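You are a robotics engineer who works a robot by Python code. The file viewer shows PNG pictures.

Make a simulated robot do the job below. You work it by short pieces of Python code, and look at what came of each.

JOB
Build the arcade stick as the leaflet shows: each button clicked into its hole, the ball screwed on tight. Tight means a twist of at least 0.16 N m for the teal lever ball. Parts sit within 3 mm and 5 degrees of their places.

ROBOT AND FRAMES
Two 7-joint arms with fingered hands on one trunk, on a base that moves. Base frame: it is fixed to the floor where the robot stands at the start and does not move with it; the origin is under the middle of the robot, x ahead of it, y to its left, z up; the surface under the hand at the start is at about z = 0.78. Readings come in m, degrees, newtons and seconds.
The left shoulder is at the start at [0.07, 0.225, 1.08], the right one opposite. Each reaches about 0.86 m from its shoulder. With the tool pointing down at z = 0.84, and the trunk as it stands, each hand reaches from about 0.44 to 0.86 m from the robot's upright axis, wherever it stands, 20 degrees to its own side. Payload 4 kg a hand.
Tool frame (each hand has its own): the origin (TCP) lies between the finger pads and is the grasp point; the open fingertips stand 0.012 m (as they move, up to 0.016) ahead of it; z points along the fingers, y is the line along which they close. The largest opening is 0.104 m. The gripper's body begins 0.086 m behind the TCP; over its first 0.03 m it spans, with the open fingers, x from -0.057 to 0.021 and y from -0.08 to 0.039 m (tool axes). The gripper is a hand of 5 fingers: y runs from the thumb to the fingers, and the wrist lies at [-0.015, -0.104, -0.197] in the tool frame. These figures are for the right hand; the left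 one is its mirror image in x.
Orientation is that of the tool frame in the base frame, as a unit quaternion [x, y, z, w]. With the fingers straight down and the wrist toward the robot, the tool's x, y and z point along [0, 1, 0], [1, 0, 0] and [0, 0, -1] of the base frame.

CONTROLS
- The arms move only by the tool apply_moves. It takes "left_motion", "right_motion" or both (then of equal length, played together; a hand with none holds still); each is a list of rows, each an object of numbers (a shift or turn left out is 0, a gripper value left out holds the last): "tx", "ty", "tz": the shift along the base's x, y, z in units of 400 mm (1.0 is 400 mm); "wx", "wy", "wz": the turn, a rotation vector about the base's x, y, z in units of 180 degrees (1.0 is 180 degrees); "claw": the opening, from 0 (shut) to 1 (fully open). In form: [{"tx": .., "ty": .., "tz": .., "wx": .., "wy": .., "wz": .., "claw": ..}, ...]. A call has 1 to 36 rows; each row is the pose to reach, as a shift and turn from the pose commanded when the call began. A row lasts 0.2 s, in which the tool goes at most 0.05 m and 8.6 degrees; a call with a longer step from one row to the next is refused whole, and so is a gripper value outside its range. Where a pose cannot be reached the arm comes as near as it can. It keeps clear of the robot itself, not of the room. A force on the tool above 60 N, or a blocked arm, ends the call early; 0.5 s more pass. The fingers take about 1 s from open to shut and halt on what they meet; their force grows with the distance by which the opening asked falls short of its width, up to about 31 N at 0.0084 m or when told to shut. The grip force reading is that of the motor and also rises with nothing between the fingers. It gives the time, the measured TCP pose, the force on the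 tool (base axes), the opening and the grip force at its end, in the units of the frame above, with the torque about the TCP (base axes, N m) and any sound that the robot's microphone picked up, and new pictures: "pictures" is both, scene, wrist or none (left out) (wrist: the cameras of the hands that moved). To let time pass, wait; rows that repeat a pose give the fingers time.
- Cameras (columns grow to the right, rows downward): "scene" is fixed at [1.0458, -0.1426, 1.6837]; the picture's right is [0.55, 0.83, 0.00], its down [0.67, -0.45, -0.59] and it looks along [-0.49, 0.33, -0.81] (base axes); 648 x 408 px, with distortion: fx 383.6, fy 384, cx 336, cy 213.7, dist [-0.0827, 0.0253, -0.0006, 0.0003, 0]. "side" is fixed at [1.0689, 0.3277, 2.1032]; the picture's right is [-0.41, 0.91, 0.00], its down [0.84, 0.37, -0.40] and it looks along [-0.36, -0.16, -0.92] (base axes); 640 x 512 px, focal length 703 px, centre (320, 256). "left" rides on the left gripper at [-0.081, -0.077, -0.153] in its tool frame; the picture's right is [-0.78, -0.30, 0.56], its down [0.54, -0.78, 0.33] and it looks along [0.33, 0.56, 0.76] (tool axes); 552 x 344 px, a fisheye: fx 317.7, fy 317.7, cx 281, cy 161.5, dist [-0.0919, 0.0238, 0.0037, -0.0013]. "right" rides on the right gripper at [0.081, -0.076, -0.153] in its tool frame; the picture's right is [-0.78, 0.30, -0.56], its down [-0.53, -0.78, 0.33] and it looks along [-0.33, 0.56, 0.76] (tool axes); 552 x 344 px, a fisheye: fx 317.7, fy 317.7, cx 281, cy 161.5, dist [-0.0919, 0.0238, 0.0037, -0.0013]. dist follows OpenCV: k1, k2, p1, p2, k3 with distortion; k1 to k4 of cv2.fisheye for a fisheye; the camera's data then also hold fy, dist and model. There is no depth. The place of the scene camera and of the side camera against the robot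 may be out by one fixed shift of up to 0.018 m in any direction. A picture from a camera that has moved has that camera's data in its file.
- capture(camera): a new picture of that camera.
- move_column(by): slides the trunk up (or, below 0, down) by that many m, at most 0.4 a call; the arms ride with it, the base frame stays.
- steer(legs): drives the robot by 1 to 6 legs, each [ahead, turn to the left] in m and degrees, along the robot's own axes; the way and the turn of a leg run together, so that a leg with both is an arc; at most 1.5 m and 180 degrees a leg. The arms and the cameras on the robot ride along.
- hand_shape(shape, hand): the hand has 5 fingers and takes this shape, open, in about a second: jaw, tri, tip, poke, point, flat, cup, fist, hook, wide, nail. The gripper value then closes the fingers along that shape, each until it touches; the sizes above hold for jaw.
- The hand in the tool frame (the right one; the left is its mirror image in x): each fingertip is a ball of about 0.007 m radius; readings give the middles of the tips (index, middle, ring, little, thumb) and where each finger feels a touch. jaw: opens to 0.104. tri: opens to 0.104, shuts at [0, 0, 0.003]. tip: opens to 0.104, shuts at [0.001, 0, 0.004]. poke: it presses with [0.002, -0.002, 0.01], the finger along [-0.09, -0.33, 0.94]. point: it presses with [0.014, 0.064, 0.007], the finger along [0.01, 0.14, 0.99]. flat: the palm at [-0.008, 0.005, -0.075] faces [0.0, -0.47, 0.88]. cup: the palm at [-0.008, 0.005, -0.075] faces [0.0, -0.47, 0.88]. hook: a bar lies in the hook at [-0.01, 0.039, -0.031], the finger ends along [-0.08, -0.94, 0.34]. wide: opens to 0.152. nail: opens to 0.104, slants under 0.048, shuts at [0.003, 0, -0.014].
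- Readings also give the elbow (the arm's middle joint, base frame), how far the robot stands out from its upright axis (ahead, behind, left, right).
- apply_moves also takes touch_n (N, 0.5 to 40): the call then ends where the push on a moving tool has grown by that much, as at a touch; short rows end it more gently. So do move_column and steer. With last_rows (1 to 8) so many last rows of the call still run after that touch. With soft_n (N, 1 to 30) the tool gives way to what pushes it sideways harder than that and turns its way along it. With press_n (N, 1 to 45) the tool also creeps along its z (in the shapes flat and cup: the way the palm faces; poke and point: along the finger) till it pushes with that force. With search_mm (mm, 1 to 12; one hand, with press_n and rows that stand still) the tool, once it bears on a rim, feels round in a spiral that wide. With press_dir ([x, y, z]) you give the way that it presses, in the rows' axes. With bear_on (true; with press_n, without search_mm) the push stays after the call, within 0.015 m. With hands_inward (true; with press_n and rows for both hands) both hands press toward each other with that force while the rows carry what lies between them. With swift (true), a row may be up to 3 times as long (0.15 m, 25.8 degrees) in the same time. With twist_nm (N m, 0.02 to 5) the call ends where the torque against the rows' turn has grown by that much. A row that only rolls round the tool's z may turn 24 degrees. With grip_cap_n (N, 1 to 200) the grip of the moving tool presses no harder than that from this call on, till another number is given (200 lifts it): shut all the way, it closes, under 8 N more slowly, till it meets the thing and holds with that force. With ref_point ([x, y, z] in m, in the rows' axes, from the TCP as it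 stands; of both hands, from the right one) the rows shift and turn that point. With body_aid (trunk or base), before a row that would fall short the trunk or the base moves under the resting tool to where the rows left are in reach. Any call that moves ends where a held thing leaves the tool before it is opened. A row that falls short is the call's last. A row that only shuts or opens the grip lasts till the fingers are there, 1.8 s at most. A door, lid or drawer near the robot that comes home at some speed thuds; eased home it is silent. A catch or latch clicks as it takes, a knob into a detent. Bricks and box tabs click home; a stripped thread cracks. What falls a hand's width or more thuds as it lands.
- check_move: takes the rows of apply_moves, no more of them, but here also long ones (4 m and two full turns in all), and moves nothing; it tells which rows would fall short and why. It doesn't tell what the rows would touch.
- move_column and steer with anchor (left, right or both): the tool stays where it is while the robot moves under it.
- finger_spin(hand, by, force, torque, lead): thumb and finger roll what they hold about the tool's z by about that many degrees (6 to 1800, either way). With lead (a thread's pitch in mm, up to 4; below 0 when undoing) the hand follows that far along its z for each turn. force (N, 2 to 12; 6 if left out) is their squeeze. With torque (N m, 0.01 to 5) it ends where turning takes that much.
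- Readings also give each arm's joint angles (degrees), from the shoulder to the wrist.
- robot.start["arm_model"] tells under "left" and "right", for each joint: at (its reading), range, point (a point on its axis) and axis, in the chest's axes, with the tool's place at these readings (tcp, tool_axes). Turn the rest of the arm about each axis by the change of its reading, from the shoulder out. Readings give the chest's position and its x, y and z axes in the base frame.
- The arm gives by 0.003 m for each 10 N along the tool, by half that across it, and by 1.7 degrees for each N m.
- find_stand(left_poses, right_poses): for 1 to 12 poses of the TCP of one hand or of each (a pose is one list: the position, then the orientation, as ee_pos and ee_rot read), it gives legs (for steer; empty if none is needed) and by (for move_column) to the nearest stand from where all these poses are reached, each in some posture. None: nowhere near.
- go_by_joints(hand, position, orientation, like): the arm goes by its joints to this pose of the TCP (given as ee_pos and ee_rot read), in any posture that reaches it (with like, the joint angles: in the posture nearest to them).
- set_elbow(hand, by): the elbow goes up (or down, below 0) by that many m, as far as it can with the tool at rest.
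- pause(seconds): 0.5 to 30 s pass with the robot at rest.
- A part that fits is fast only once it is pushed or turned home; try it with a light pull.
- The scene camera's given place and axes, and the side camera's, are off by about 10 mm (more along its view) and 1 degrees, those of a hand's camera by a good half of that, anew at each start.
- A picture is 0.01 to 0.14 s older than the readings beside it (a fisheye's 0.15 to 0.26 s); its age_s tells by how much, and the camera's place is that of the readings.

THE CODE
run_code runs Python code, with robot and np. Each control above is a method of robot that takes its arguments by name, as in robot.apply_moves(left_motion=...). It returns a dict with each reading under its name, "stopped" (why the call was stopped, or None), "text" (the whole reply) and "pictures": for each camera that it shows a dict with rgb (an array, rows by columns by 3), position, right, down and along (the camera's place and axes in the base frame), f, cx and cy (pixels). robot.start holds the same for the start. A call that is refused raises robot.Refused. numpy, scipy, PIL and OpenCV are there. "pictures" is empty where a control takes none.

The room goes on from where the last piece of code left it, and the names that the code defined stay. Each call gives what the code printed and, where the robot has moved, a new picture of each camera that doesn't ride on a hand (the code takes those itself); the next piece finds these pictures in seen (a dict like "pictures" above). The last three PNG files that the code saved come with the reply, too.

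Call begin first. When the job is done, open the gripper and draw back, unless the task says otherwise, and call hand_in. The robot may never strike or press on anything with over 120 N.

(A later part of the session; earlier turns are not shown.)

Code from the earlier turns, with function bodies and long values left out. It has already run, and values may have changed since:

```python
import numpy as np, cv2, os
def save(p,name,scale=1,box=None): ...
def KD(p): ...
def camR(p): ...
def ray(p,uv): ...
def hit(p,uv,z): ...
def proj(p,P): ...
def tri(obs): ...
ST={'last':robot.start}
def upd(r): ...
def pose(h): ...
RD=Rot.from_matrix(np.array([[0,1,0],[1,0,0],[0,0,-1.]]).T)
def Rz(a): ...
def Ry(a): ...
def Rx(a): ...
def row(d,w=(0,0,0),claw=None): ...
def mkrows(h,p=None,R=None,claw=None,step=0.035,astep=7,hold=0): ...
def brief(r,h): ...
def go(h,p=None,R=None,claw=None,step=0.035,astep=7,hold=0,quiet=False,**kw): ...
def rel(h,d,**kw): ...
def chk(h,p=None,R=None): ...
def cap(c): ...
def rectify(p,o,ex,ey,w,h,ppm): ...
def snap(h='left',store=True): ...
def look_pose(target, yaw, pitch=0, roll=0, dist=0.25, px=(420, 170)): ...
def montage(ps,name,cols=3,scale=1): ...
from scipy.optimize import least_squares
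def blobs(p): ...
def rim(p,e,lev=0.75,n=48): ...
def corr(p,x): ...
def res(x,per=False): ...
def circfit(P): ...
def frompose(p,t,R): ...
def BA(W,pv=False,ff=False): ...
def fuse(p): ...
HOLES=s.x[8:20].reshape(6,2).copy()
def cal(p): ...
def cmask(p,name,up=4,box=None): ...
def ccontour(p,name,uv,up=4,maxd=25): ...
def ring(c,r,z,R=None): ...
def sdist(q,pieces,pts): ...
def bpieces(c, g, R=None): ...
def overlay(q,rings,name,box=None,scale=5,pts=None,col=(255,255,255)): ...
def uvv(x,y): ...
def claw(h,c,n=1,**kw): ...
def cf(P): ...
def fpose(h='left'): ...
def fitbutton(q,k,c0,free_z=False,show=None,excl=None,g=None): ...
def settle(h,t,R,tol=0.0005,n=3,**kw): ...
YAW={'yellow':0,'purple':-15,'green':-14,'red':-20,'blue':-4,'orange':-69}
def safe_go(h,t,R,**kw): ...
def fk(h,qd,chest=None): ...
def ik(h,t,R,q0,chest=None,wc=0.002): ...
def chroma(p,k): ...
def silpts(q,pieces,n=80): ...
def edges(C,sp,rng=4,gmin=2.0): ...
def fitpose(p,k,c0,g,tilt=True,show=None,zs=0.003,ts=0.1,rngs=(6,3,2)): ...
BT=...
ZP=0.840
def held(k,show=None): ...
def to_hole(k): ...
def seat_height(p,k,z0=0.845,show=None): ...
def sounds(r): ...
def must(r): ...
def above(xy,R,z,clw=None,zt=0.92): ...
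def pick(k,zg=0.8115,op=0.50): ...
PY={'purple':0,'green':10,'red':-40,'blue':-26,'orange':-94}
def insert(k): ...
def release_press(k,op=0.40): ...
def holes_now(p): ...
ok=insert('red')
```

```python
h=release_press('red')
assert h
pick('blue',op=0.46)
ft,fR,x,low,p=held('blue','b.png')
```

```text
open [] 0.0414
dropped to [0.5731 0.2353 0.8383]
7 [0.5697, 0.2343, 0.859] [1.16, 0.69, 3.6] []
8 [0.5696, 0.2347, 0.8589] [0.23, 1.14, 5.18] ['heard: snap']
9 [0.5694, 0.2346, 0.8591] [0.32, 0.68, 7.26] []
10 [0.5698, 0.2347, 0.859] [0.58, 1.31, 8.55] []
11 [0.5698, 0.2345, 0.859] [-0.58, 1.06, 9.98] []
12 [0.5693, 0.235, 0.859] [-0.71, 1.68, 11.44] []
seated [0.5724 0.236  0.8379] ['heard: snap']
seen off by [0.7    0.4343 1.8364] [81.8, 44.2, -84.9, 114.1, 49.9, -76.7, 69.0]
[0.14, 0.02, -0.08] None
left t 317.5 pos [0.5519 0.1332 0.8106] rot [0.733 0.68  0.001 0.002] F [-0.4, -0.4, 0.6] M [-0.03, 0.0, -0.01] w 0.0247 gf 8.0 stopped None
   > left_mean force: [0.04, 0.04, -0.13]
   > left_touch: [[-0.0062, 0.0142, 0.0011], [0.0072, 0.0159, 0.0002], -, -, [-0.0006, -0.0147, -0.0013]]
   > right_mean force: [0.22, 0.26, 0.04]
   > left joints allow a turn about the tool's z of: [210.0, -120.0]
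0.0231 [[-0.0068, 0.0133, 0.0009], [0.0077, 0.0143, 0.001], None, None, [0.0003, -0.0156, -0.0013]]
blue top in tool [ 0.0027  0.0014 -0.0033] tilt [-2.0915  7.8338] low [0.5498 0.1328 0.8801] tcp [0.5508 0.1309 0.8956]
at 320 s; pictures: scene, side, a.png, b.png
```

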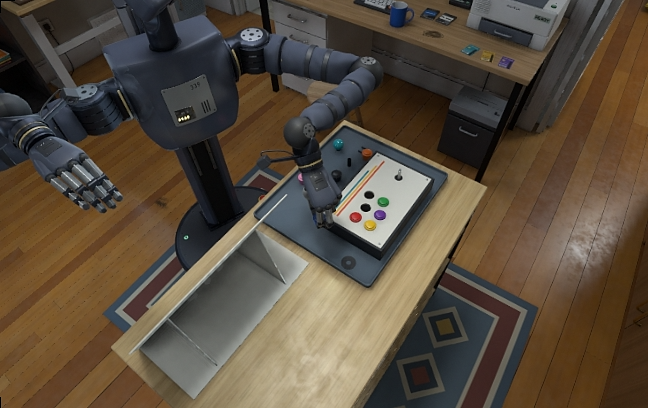

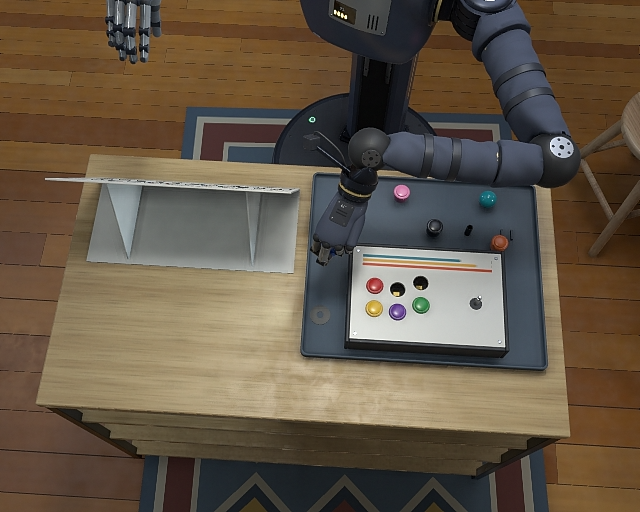

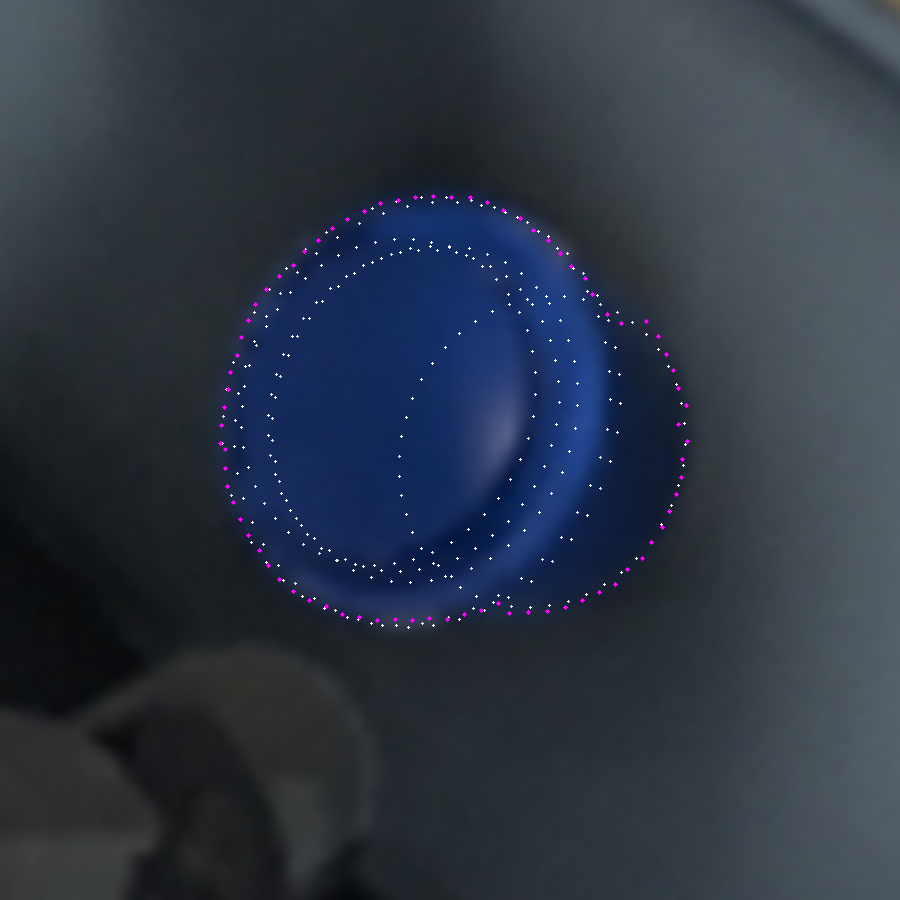

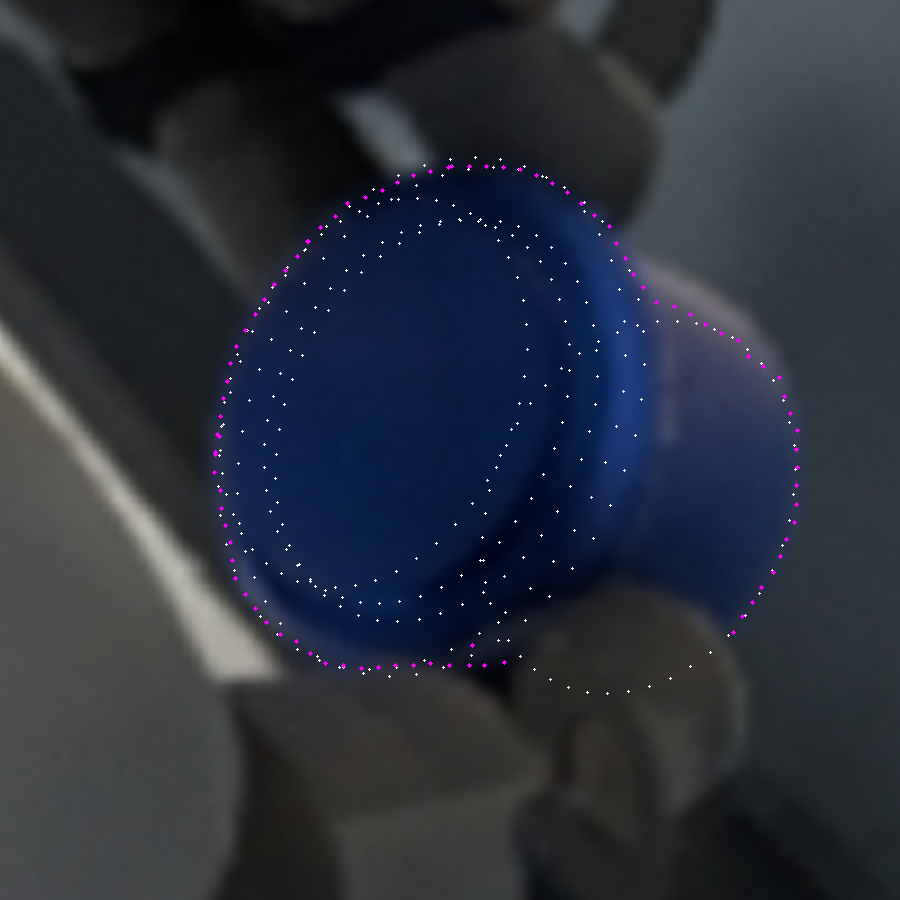

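```python
ok=insert('blue'); print(ok)
```

```text
blue top in tool [ 0.003   0.0016 -0.0012] tilt [-1.6778  2.6538] low [0.5609 0.2802 0.8821] tcp [0.559  0.2788 0.8999]
blue top in tool [ 0.0029  0.0015 -0.0013] tilt [-0.5542  3.5593] low [0.5564 0.2796 0.8553] tcp [0.555  0.2779 0.873 ]
err mm [ 1.1688 -1.5315]
blue top in tool [ 0.003   0.0017 -0.0012] tilt [0.042  3.9534] low [0.5574 0.279  0.8552] tcp [0.5559 0.2771 0.8729]
err mm [ 0.1797 -0.9577]
left t 327.4 pos [0.557  0.2754 0.8537] rot [ 0.847  0.531 -0.002  0.002] F [0.6, -0.4, 0.1] M [0.0, 0.0, 0.03] w 0.0256 gf 8.0 stopped None
   > left_mean force: [0.34, 0.17, 0.1]
   > left_touch: [[-0.0063, 0.0125, 0.002], [0.0068, 0.0154, 0.0024], -, -, [0.0012, -0.0146, -0.001]]
   > right_mean force: [-0.39, -0.01, -0.03]
   > left joints allow a turn about the tool's z of: [170.0, -160.0]
[0.5573 0.2756 0.853 ] [0.42, -0.13, -0.22]
True
at 328 s; pictures: scene, side, b.png, l.png
```

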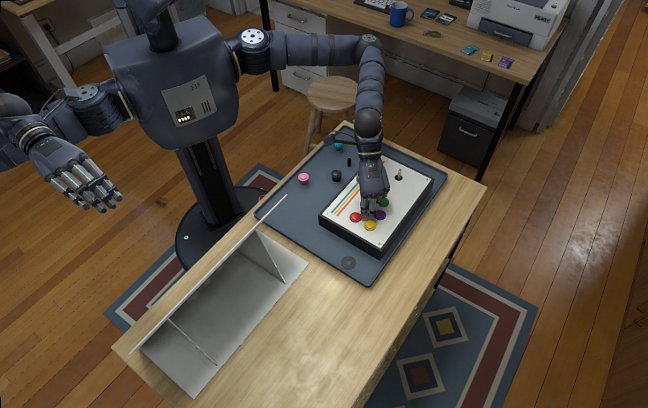

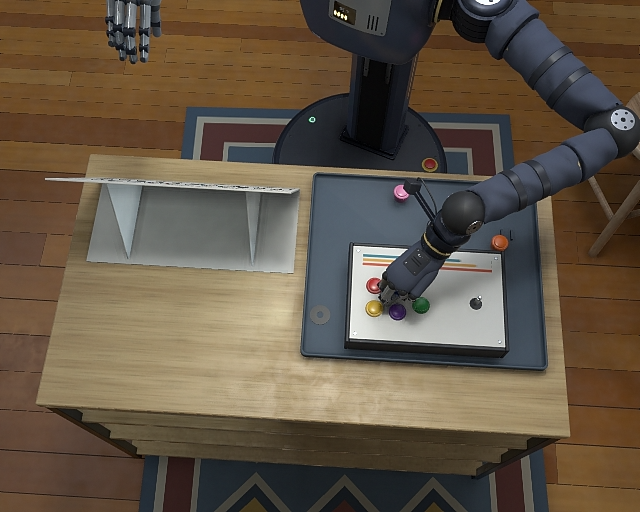

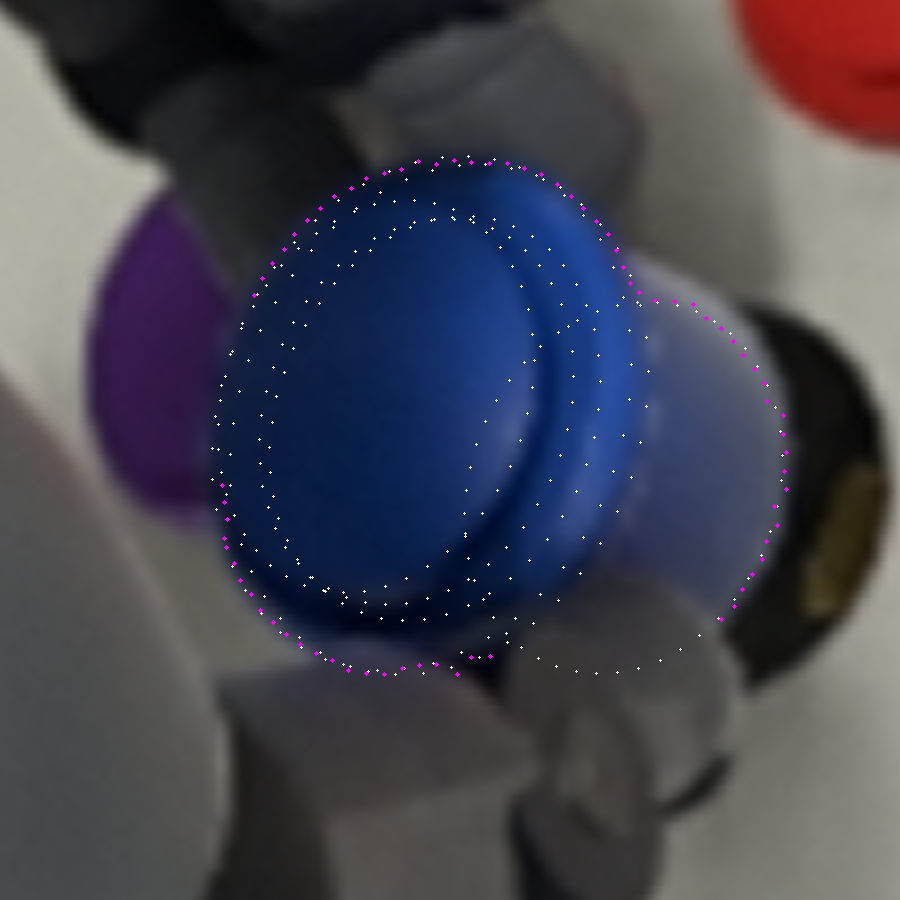

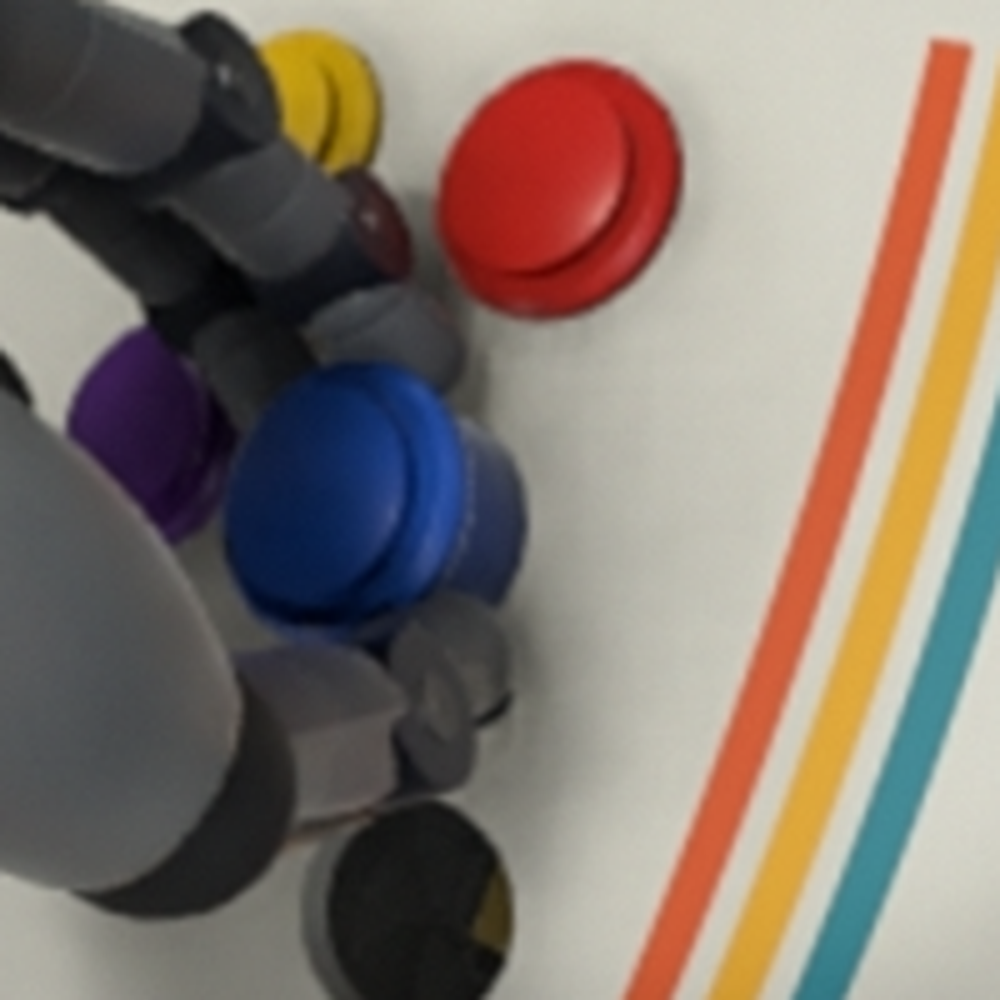

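```python
h=release_press('blue',op=0.38)
assert h
YAW['orange']=-80
pick('orange',zg=0.812,op=0.47)
ft,fR,x,low,p=held('orange','b.png')
```

```text
open [] 0.04
dropped to [0.5601 0.278  0.8377]
7 [0.5598, 0.2776, 0.8585] [0.13, -0.17, 1.72] []
8 [0.5598, 0.2777, 0.8583] [-0.05, 0.63, 3.63] ['heard: snap']
9 [0.56, 0.2775, 0.8585] [0.08, 0.61, 5.99] []
10 [0.5602, 0.2778, 0.8584] [0.11, 0.45, 6.8] []
11 [0.56, 0.2776, 0.8583] [-0.69, 1.47, 9.2] []
12 [0.5603, 0.2778, 0.8583] [-1.62, 0.88, 10.19] []
seated [0.5586 0.2784 0.8396] ['heard: snap']
seen off by [-0.1992 -0.1194  0.0111] [72.1, 95.6, -78.6, 103.5, 126.4, -73.8, -79.0]
[0.0, -0.39, -0.26] [None, None, [0.0345, 0.0238, -0.0288], None, None]
Traceback (most recent call last):
  File "code41", line 5, in <module>
    pick('orange',zg=0.812,op=0.47)
    ~~~~^^^^^^^^^^^^^^^^^^^^^^^^^^^
  File "code31", line 18, in pick
    assert r.get('left_touch') is None
           ^^^^^^^^^^^^^^^^^^^^^^^^^^^
AssertionError
at 360 s; pictures: scene, side, b.png, a.png
```

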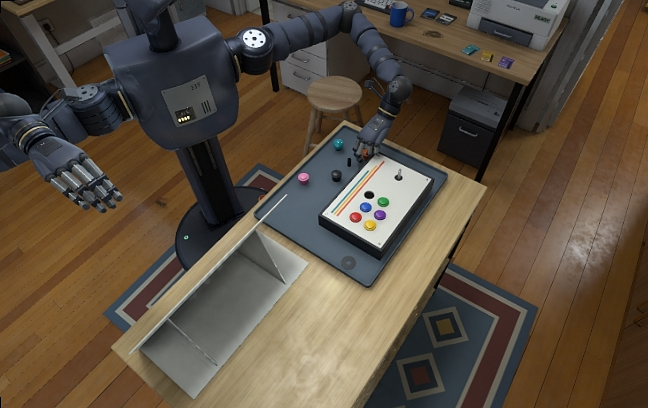

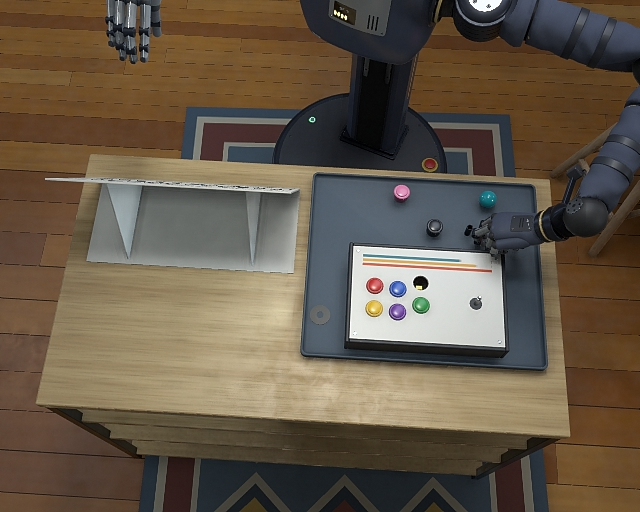

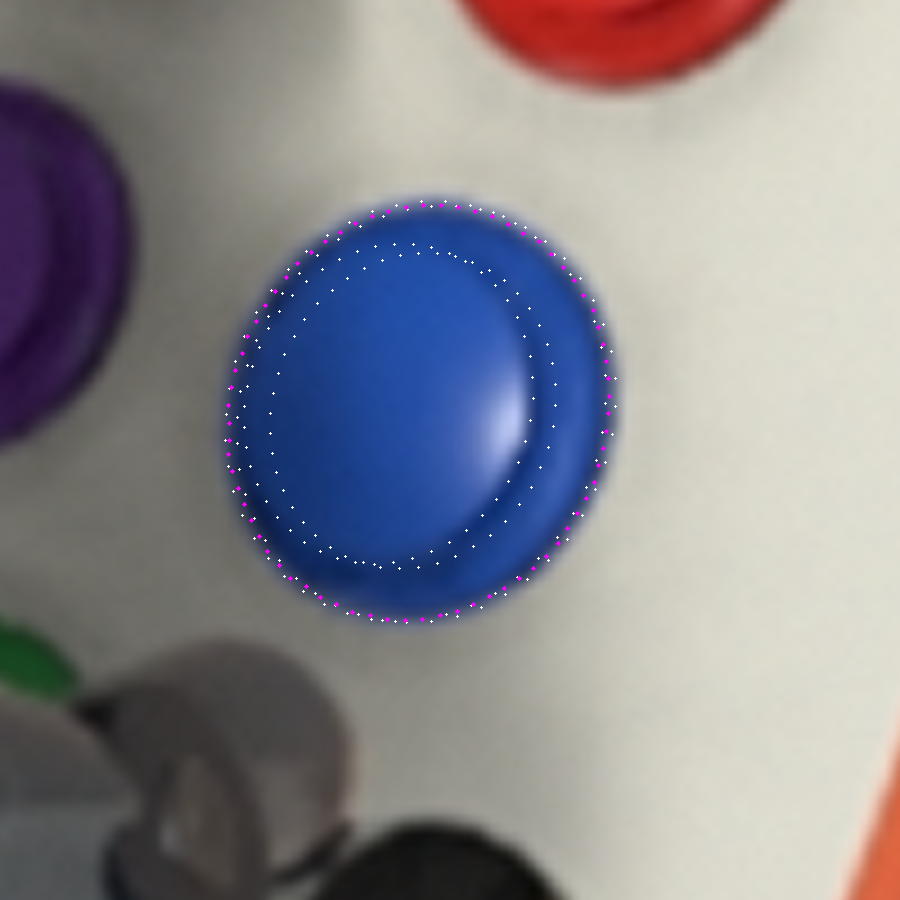

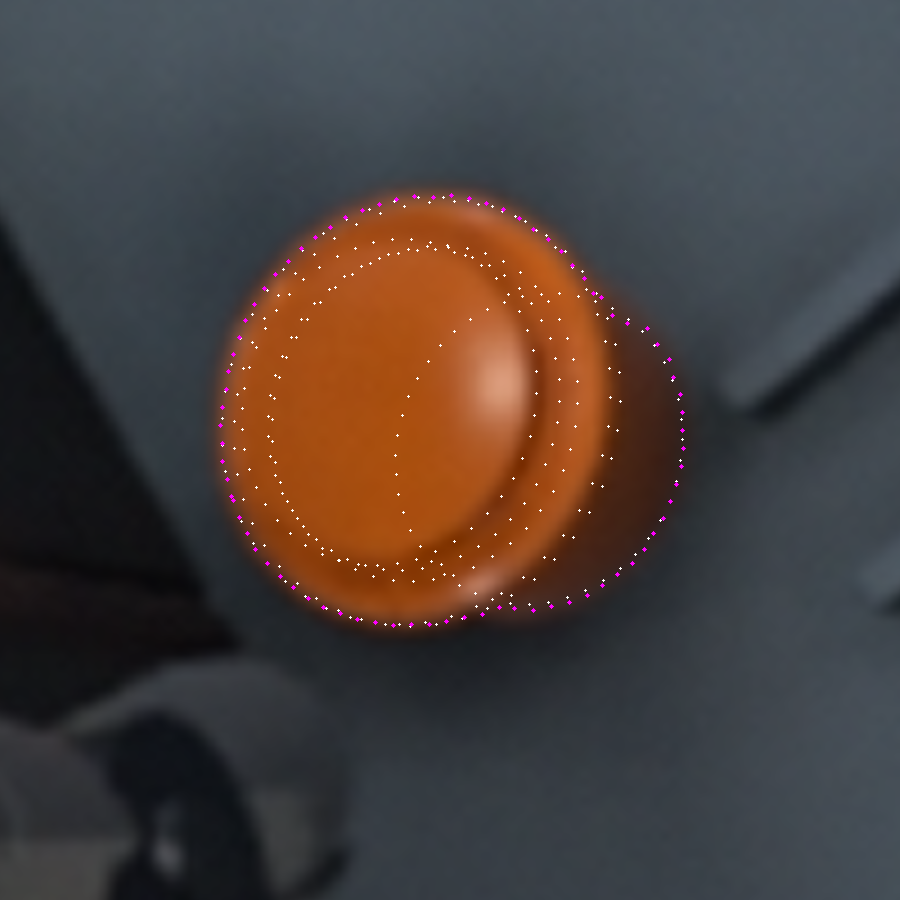

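```python
ft,fR,p=fpose(); print(ft,ST['last']['left_mean force'])
r=claw('left',0.0,1,grip_cap_n=8); brief(r,'left')
assert 0.018<r['left_width']<0.034
r=must(rel('left',[0,0,0.095],step=0.012,quiet=True)); print(r['left_width'],r.get('left_touch'))
must(safe_go('left',[0.43,0.34,0.905],None,quiet=True))
ft,fR,x,low,p=held('orange','b.png')
PY['orange']=-90
chk('left',np.r_[HOLES[3],0.90],Rz(-90)*RD); chk('left',np.r_[HOLES[3],0.853],Rz(-90)*RD); print(ST['last']['left_joint angles'])
```

```text
[0.3695 0.4263 0.8115] [0.04, -0.66, 0.34]
left t 361.9 pos [0.37   0.4267 0.8108] rot [ 0.996  0.089 -0.001 -0.002] F [0.0, -0.5, -0.3] M [-0.01, 0.0, 0.01] w 0.0266 gf 7.4 stopped None
   > left_mean force: [-0.06, -0.17, 0.37]
   > left_touch: [[-0.0063, 0.0152, 0.0008], [0.0076, 0.0144, 0.0012], -, -, [-0.0012, -0.0154, -0.0005]]
   > right_mean force: [0.12, 0.0, 0.09]
   > left joints allow a turn about the tool's z of: [130.0, -60.0]
0.0257 [[-0.0076, 0.0147, 0.0007], [0.007, 0.0138, 0.0016], None, None, [-0.0006, -0.0164, -0.0019]]
orange top in tool [-0.0008 -0.     -0.0021] tilt [-2.0548 -1.3088] low [0.431  0.3383 0.89  ] tcp [0.4313 0.3391 0.9069]
every row is in reach
left fingertips at the last pose, as now bent (base frame): [[0.516, 0.296, 0.894], [0.534, 0.296, 0.895], [0.55, 0.32, 0.964], [0.562, 0.32, 0.969], [0.525, 0.335, 0.895]]
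every row is in reach
left fingertips at the last pose, as now bent (base frame): [[0.516, 0.296, 0.847], [0.534, 0.296, 0.848], [0.55, 0.32, 0.917], [0.562, 0.32, 0.922], [0.525, 0.335, 0.848]]
[76.7, 81.7, -72.0, 105.5, 120.4, -75.1, -58.9]
at 367 s; pictures: scene, side, b.png
```

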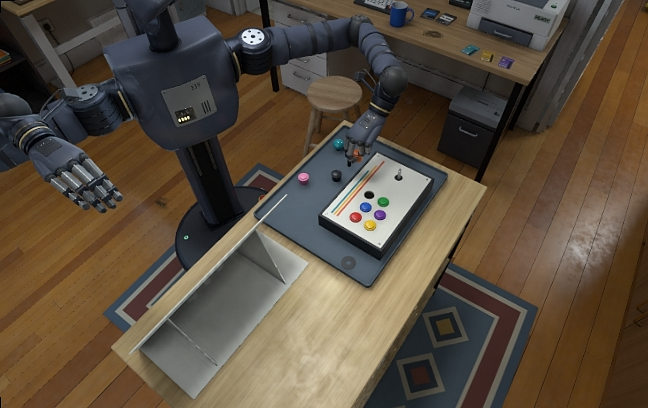

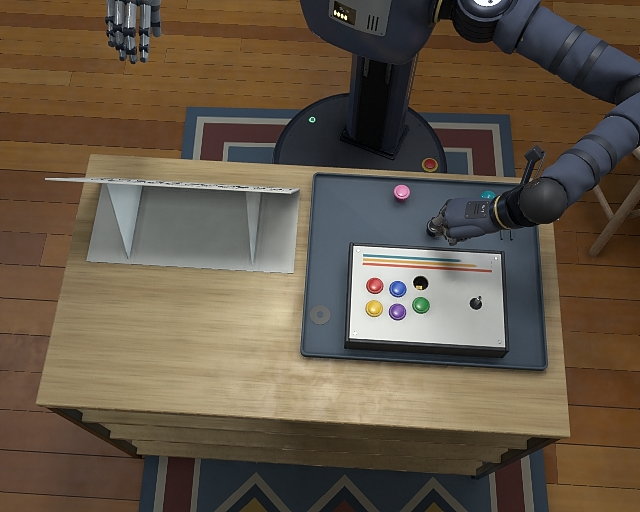

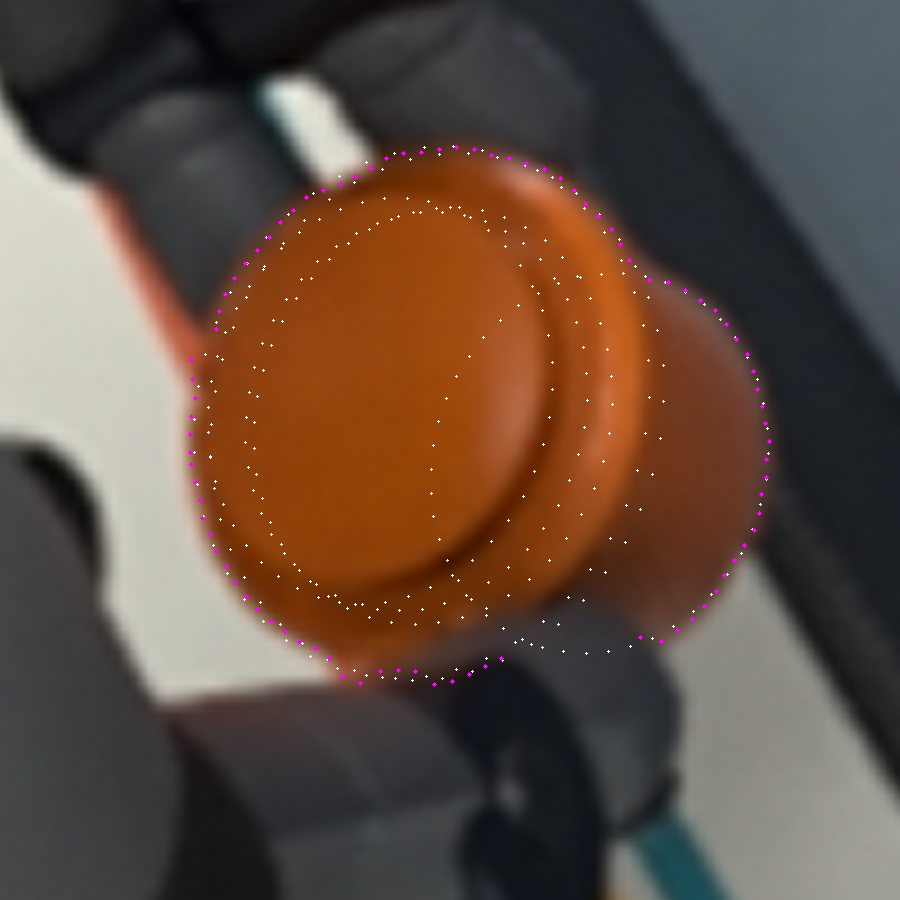

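```python
ok=insert('orange'); print(ok)
if ok: release_press('orange',op=0.38)
```

```text
orange top in tool [ 0.0005  0.0018 -0.0012] tilt [4.1182 1.3508] low [0.5257 0.3124 0.8805] tcp [0.5257 0.3128 0.8982]
orange top in tool [ 0.0004  0.0016 -0.0017] tilt [3.3851 1.7058] low [0.5257 0.3131 0.8529] tcp [0.5258 0.3135 0.8702]
err mm [1.4222 0.3125]
orange top in tool [ 0.0003  0.0016 -0.0024] tilt [5.8347 5.4131] low [0.5268 0.3134 0.8558] tcp [0.5283 0.3131 0.8722]
err mm [ 0.2559 -0.0174]
left t 373.3 pos [0.5273 0.3134 0.8537] rot [ 1.    -0.002 -0.001  0.002] F [0.1, -0.2, 0.0] M [-0.02, 0.03, 0.0] w 0.0249 gf 8.1 stopped None
   > left_mean force: [-0.03, -0.57, 0.13]
   > left_touch: [[-0.0062, 0.0142, 0.001], [0.0057, 0.0138, 0.0016], -, -, [-0.0008, -0.0165, -0.0005]]
   > right_mean force: [0.02, 0.5, 0.25]
   > left joints allow a turn about the tool's z of: [110.0, -220.0]
[0.5272 0.3138 0.8538] [-0.31, -0.62, 0.28]
True
open [] 0.0394
dropped to [0.5277 0.312  0.8395]
7 [0.5279, 0.3125, 0.86] [-0.07, -0.14, 2.47] []
8 [0.5277, 0.3123, 0.8583] [-0.75, -0.7, 4.57] ['heard: snap']
9 [0.5278, 0.3125, 0.8582] [-1.42, -0.22, 5.72] []
10 [0.5281, 0.3128, 0.8579] [-1.11, 0.43, 7.45] []
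11 [0.5274, 0.3146, 0.8592] [0.4, 3.55, 10.18] []
seated [0.5288 0.3121 0.8392] ['heard: snap']
at 395 s; pictures: scene, side, l.png, a.png, b.png
```

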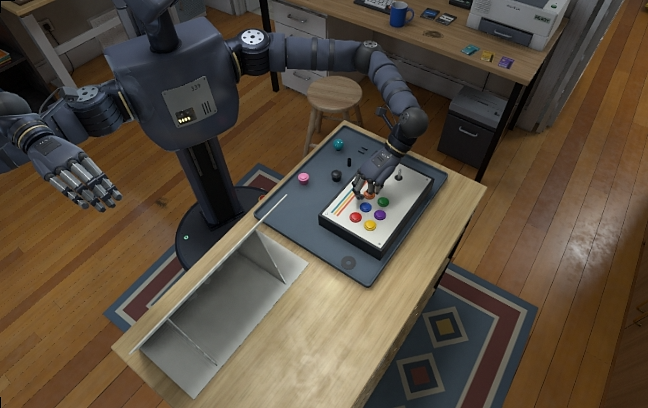

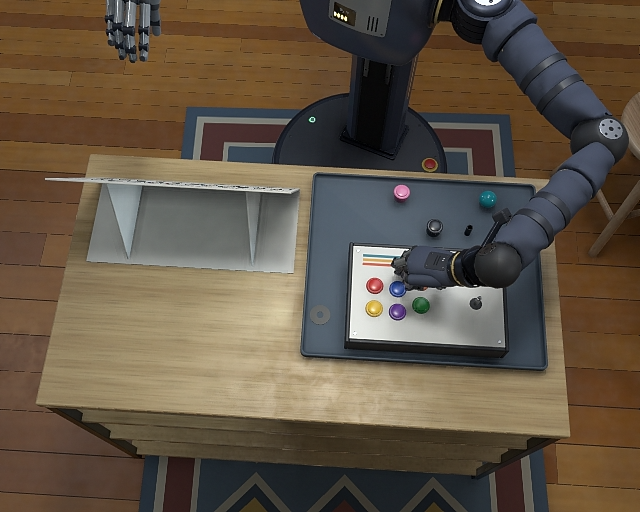

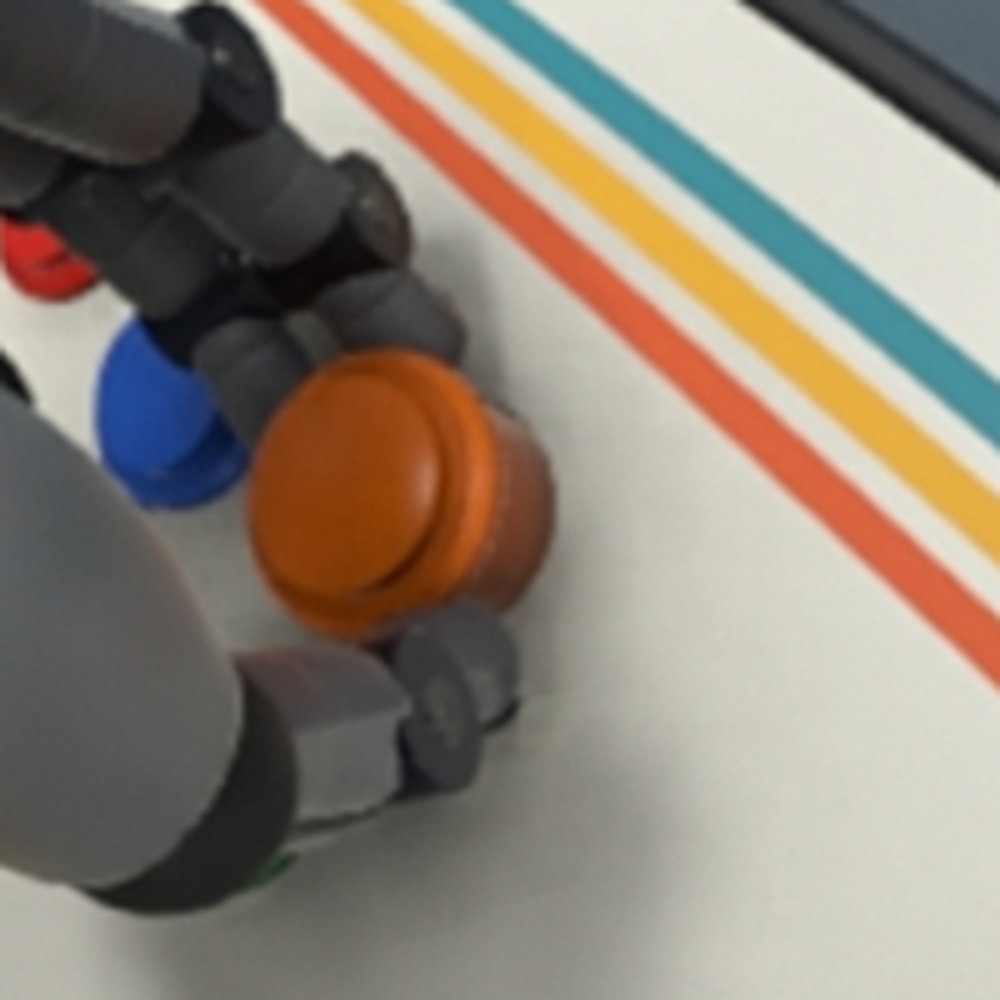

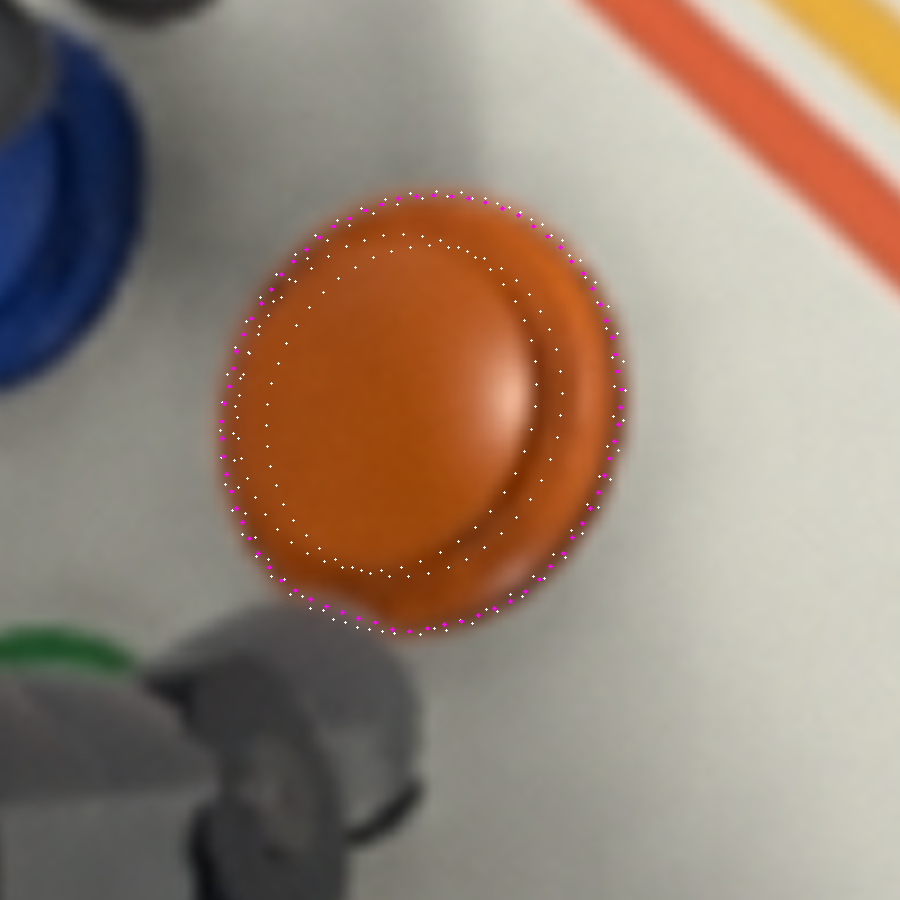

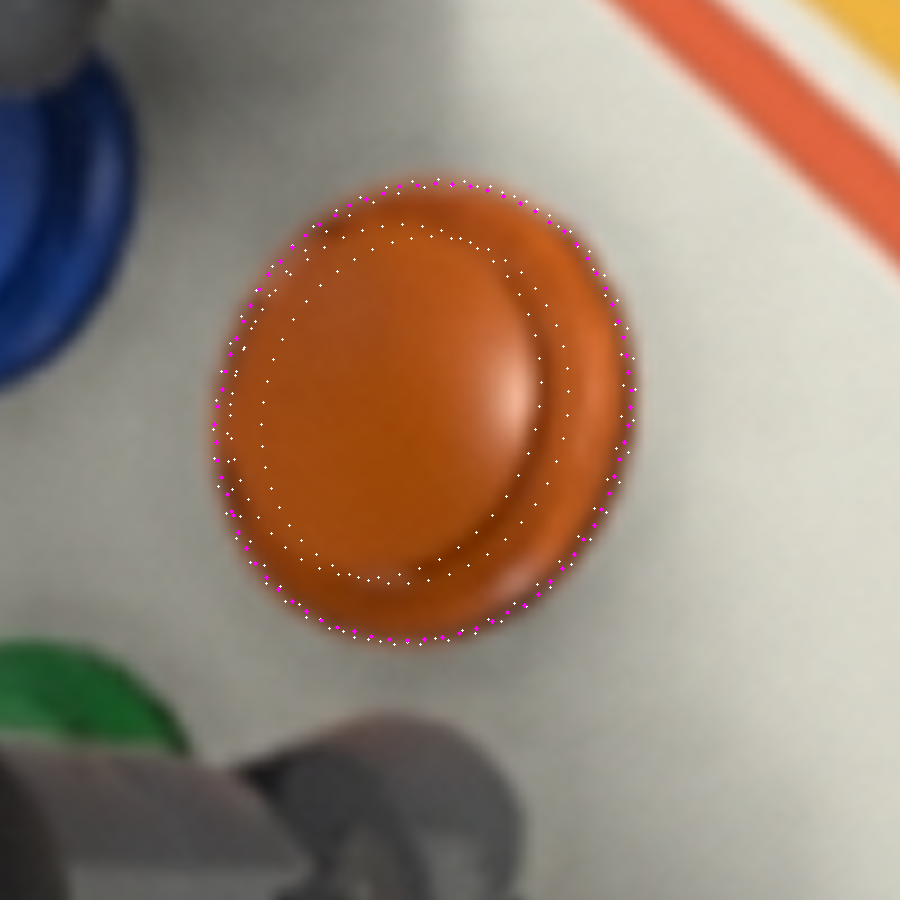

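```python
SH=np.array([0.5226,0.4227]); SL=np.array([0.3645,0.3595])
must(safe_go('left',pose('left')[0]+[0,0,0.04],None,quiet=True))
VS=[]
for y in (-90,-45,0,40):
    R=Rz(y)*RD
    must(safe_go('left',np.r_[SH+R.apply([0.015,0,0])[:2],0.905],R,claw=0.6,quiet=True,hold=1)); VS.append(snap(store=False))
VL=[]
must(safe_go('left',[0.44,0.40,0.92],Rz(-20)*RD,quiet=True))
for y in (-20,-55,-90):
    R=Rz(y)*RD
    must(safe_go('left',np.r_[SL+R.apply([0.01,0,0])[:2],0.87],R,quiet=True,hold=1)); VL.append(snap(store=False))
def crop(p,P,half=35,scale=8,rings=[],pts=None,col=(255,255,255)):
    q=cal(p); uv=proj(q,P); x0,y0=int(uv[0]-half),int(uv[1]-half)
    return overlay(q,rings,None,(x0,y0,x0+2*half,y0+2*half),scale,pts,col),(x0,y0)
a=[crop(p,np.r_[SH,0.858],35,10) for p in VS]; print([b for _,b in a]); montage([b for b,_ in a],'a.png',2)
a=[crop(p,np.r_[SL,0.80],28,10) for p in VL]; print([b for _,b in a]); montage([b for b,_ in a],'b.png',3)
```

```text
[(296, 187), (296, 187), (298, 188), (298, 185)]
[(313, 199), (311, 204), (312, 199)]
at 413 s; pictures: scene, side, a.png, b.png
```

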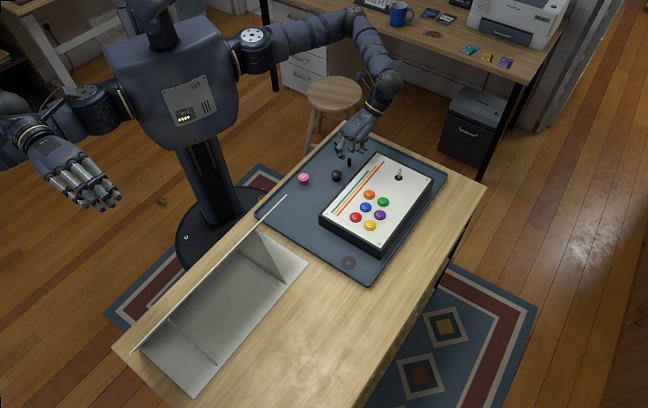

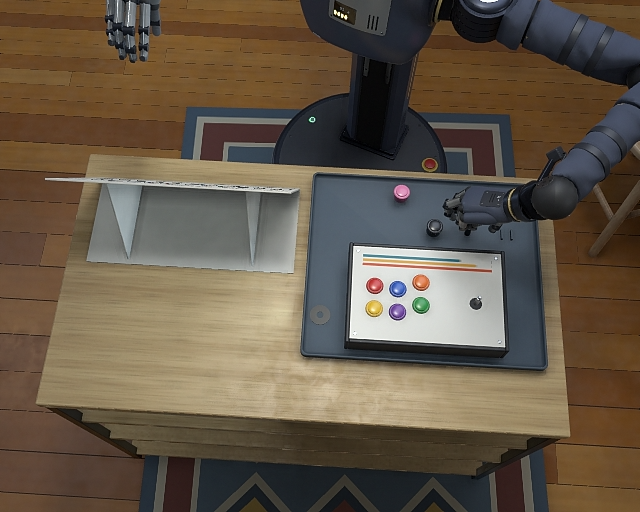

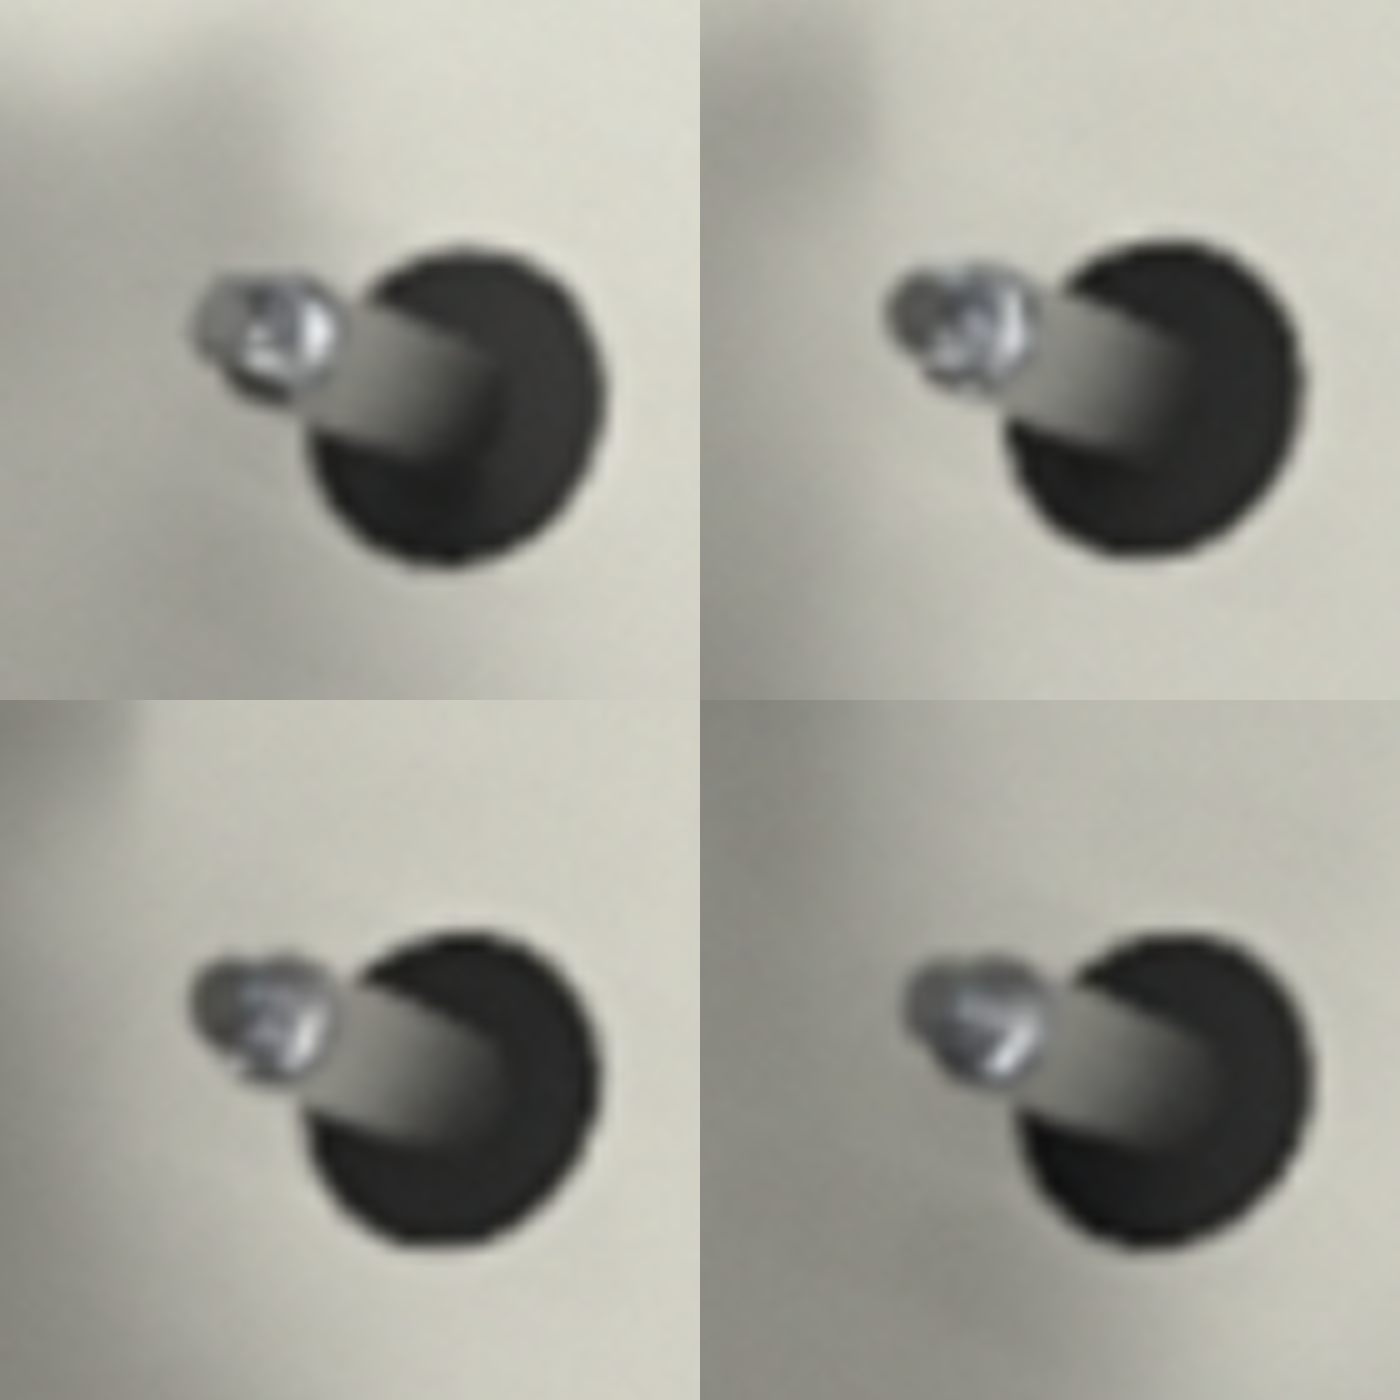

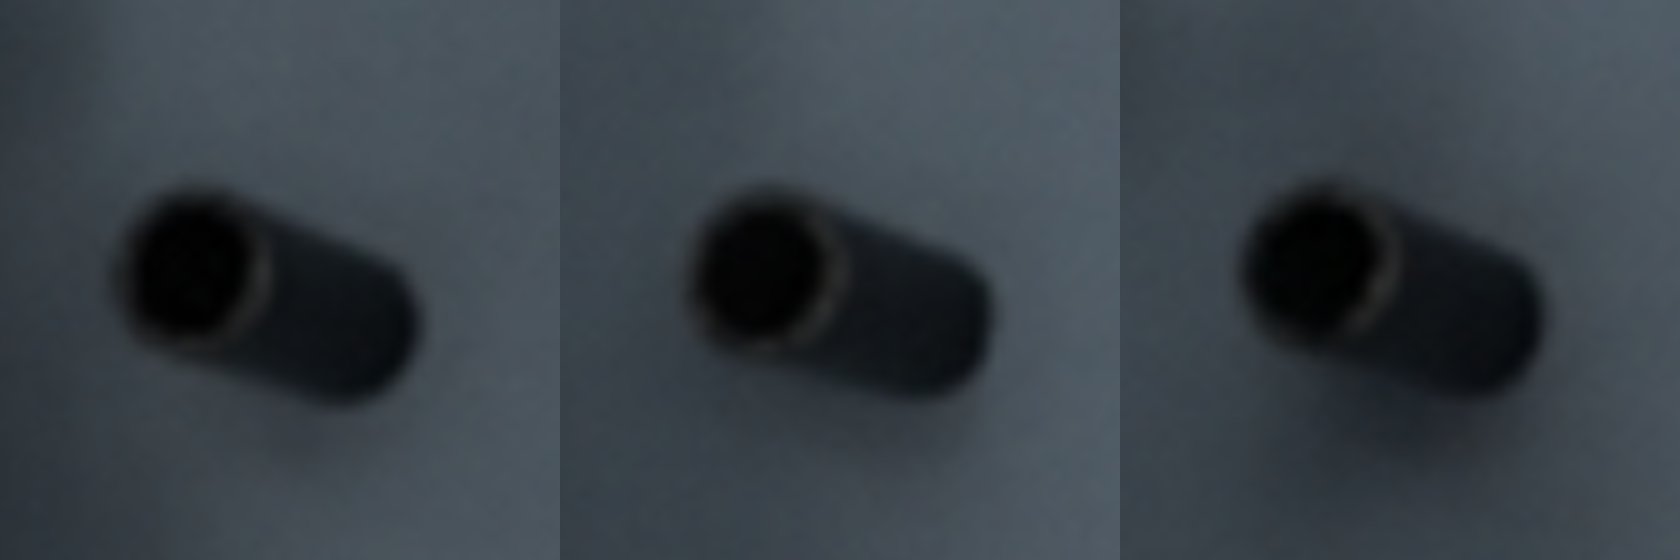

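```python
def px(o,x,y,s=10): return np.array([o[0]+(x+.5)/s-.5,o[1]+(y+.5)/s-.5])
QS=[cal(p) for p in VS]; QL=[cal(p) for p in VL]
oS=[(296,187),(296,187),(298,188),(298,185)]; oL=[(313,199),(311,204),(312,199)]
tips_=[(233,319),(228,312),(232,304),(244,304)]
print('stud top',tri([(q,px(o,*t)) for q,o,t in zip(QS,oS,tips_)]))
sh=[(282,338),(276,329),(280,320),(292,321)]
print('shoulder',tri([(q,px(o,*t)) for q,o,t in zip(QS,oS,sh)]))
cs=[]
for p,q in zip(VS,QS):
    e=cv2.fitEllipse(proj(q,ring(np.r_[SH,0],0.012,ZP)).astype(np.float32)); pts=rim(p,e,0.6)
    P=hit(q,pts,ZP)
    s=least_squares(lambda x:np.linalg.norm(P[:,:2]-x[:2],axis=1)-x[2],np.r_[SH,0.012],loss='cauchy',f_scale=0.0002,x_scale=0.001); print(s.x); cs.append(s.x)
print(np.mean(cs,0))
print('sleeve top',tri([(q,px(o,*t)) for q,o,t in zip(QL,oL,[(192,268),(207,269),(199,262)])]))
print('sleeve bot',tri([(q,px(o,*t)) for q,o,t in zip(QL,oL,[(352,333),(363,325),(356,325)])]))
SH=np.mean(cs,0)[:2]
rg=lambda c,r,z: ring(np.r_[c,0],r,z)[::2]
montage([crop(p,np.r_[SH,0.858],35,10,[rg(SH,0.003,0.877),rg(SH,0.0045,0.869),rg(SH,0.0045,0.84)],col=(255,0,0))[0] for p in VS],'a.png',2)
montage([crop(p,np.r_[SL,0.80],28,10,[rg(SL,0.0065,0.815),rg(SL,0.005,0.815),rg(SL,0.0065,0.787)])[0] for p in VL],'b.png',3)
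```

```text
stud top (array([0.5233, 0.423 , 0.8754]), [array([-0.1, -0. ]), array([0.3, 0.1]), array([ 0.1, -0.2]), array([-0.2, -0.1])])
shoulder (array([0.5235, 0.423 , 0.8687]), [array([-0.4, -0. ]), array([0.2, 0.3]), array([ 0.1, -0. ]), array([-0.1,  0. ])])
[0.5236 0.4231 0.0116]
[0.5239 0.4229 0.0116]
[0.5238 0.4234 0.0116]
[0.5235 0.4232 0.0116]
[0.5237 0.4232 0.0116]
sleeve top (array([0.3641, 0.3602, 0.8164]), [array([ 0.5, -0.1]), array([-0.7,  0.4]), array([ 0.3, -0.3])])
sleeve bot (array([0.3642, 0.3605, 0.7871]), [array([ 0. , -0.4]), array([-0.3,  0.4]), array([ 0.5, -0.3])])
at 413 s; pictures: a.png, b.png
```

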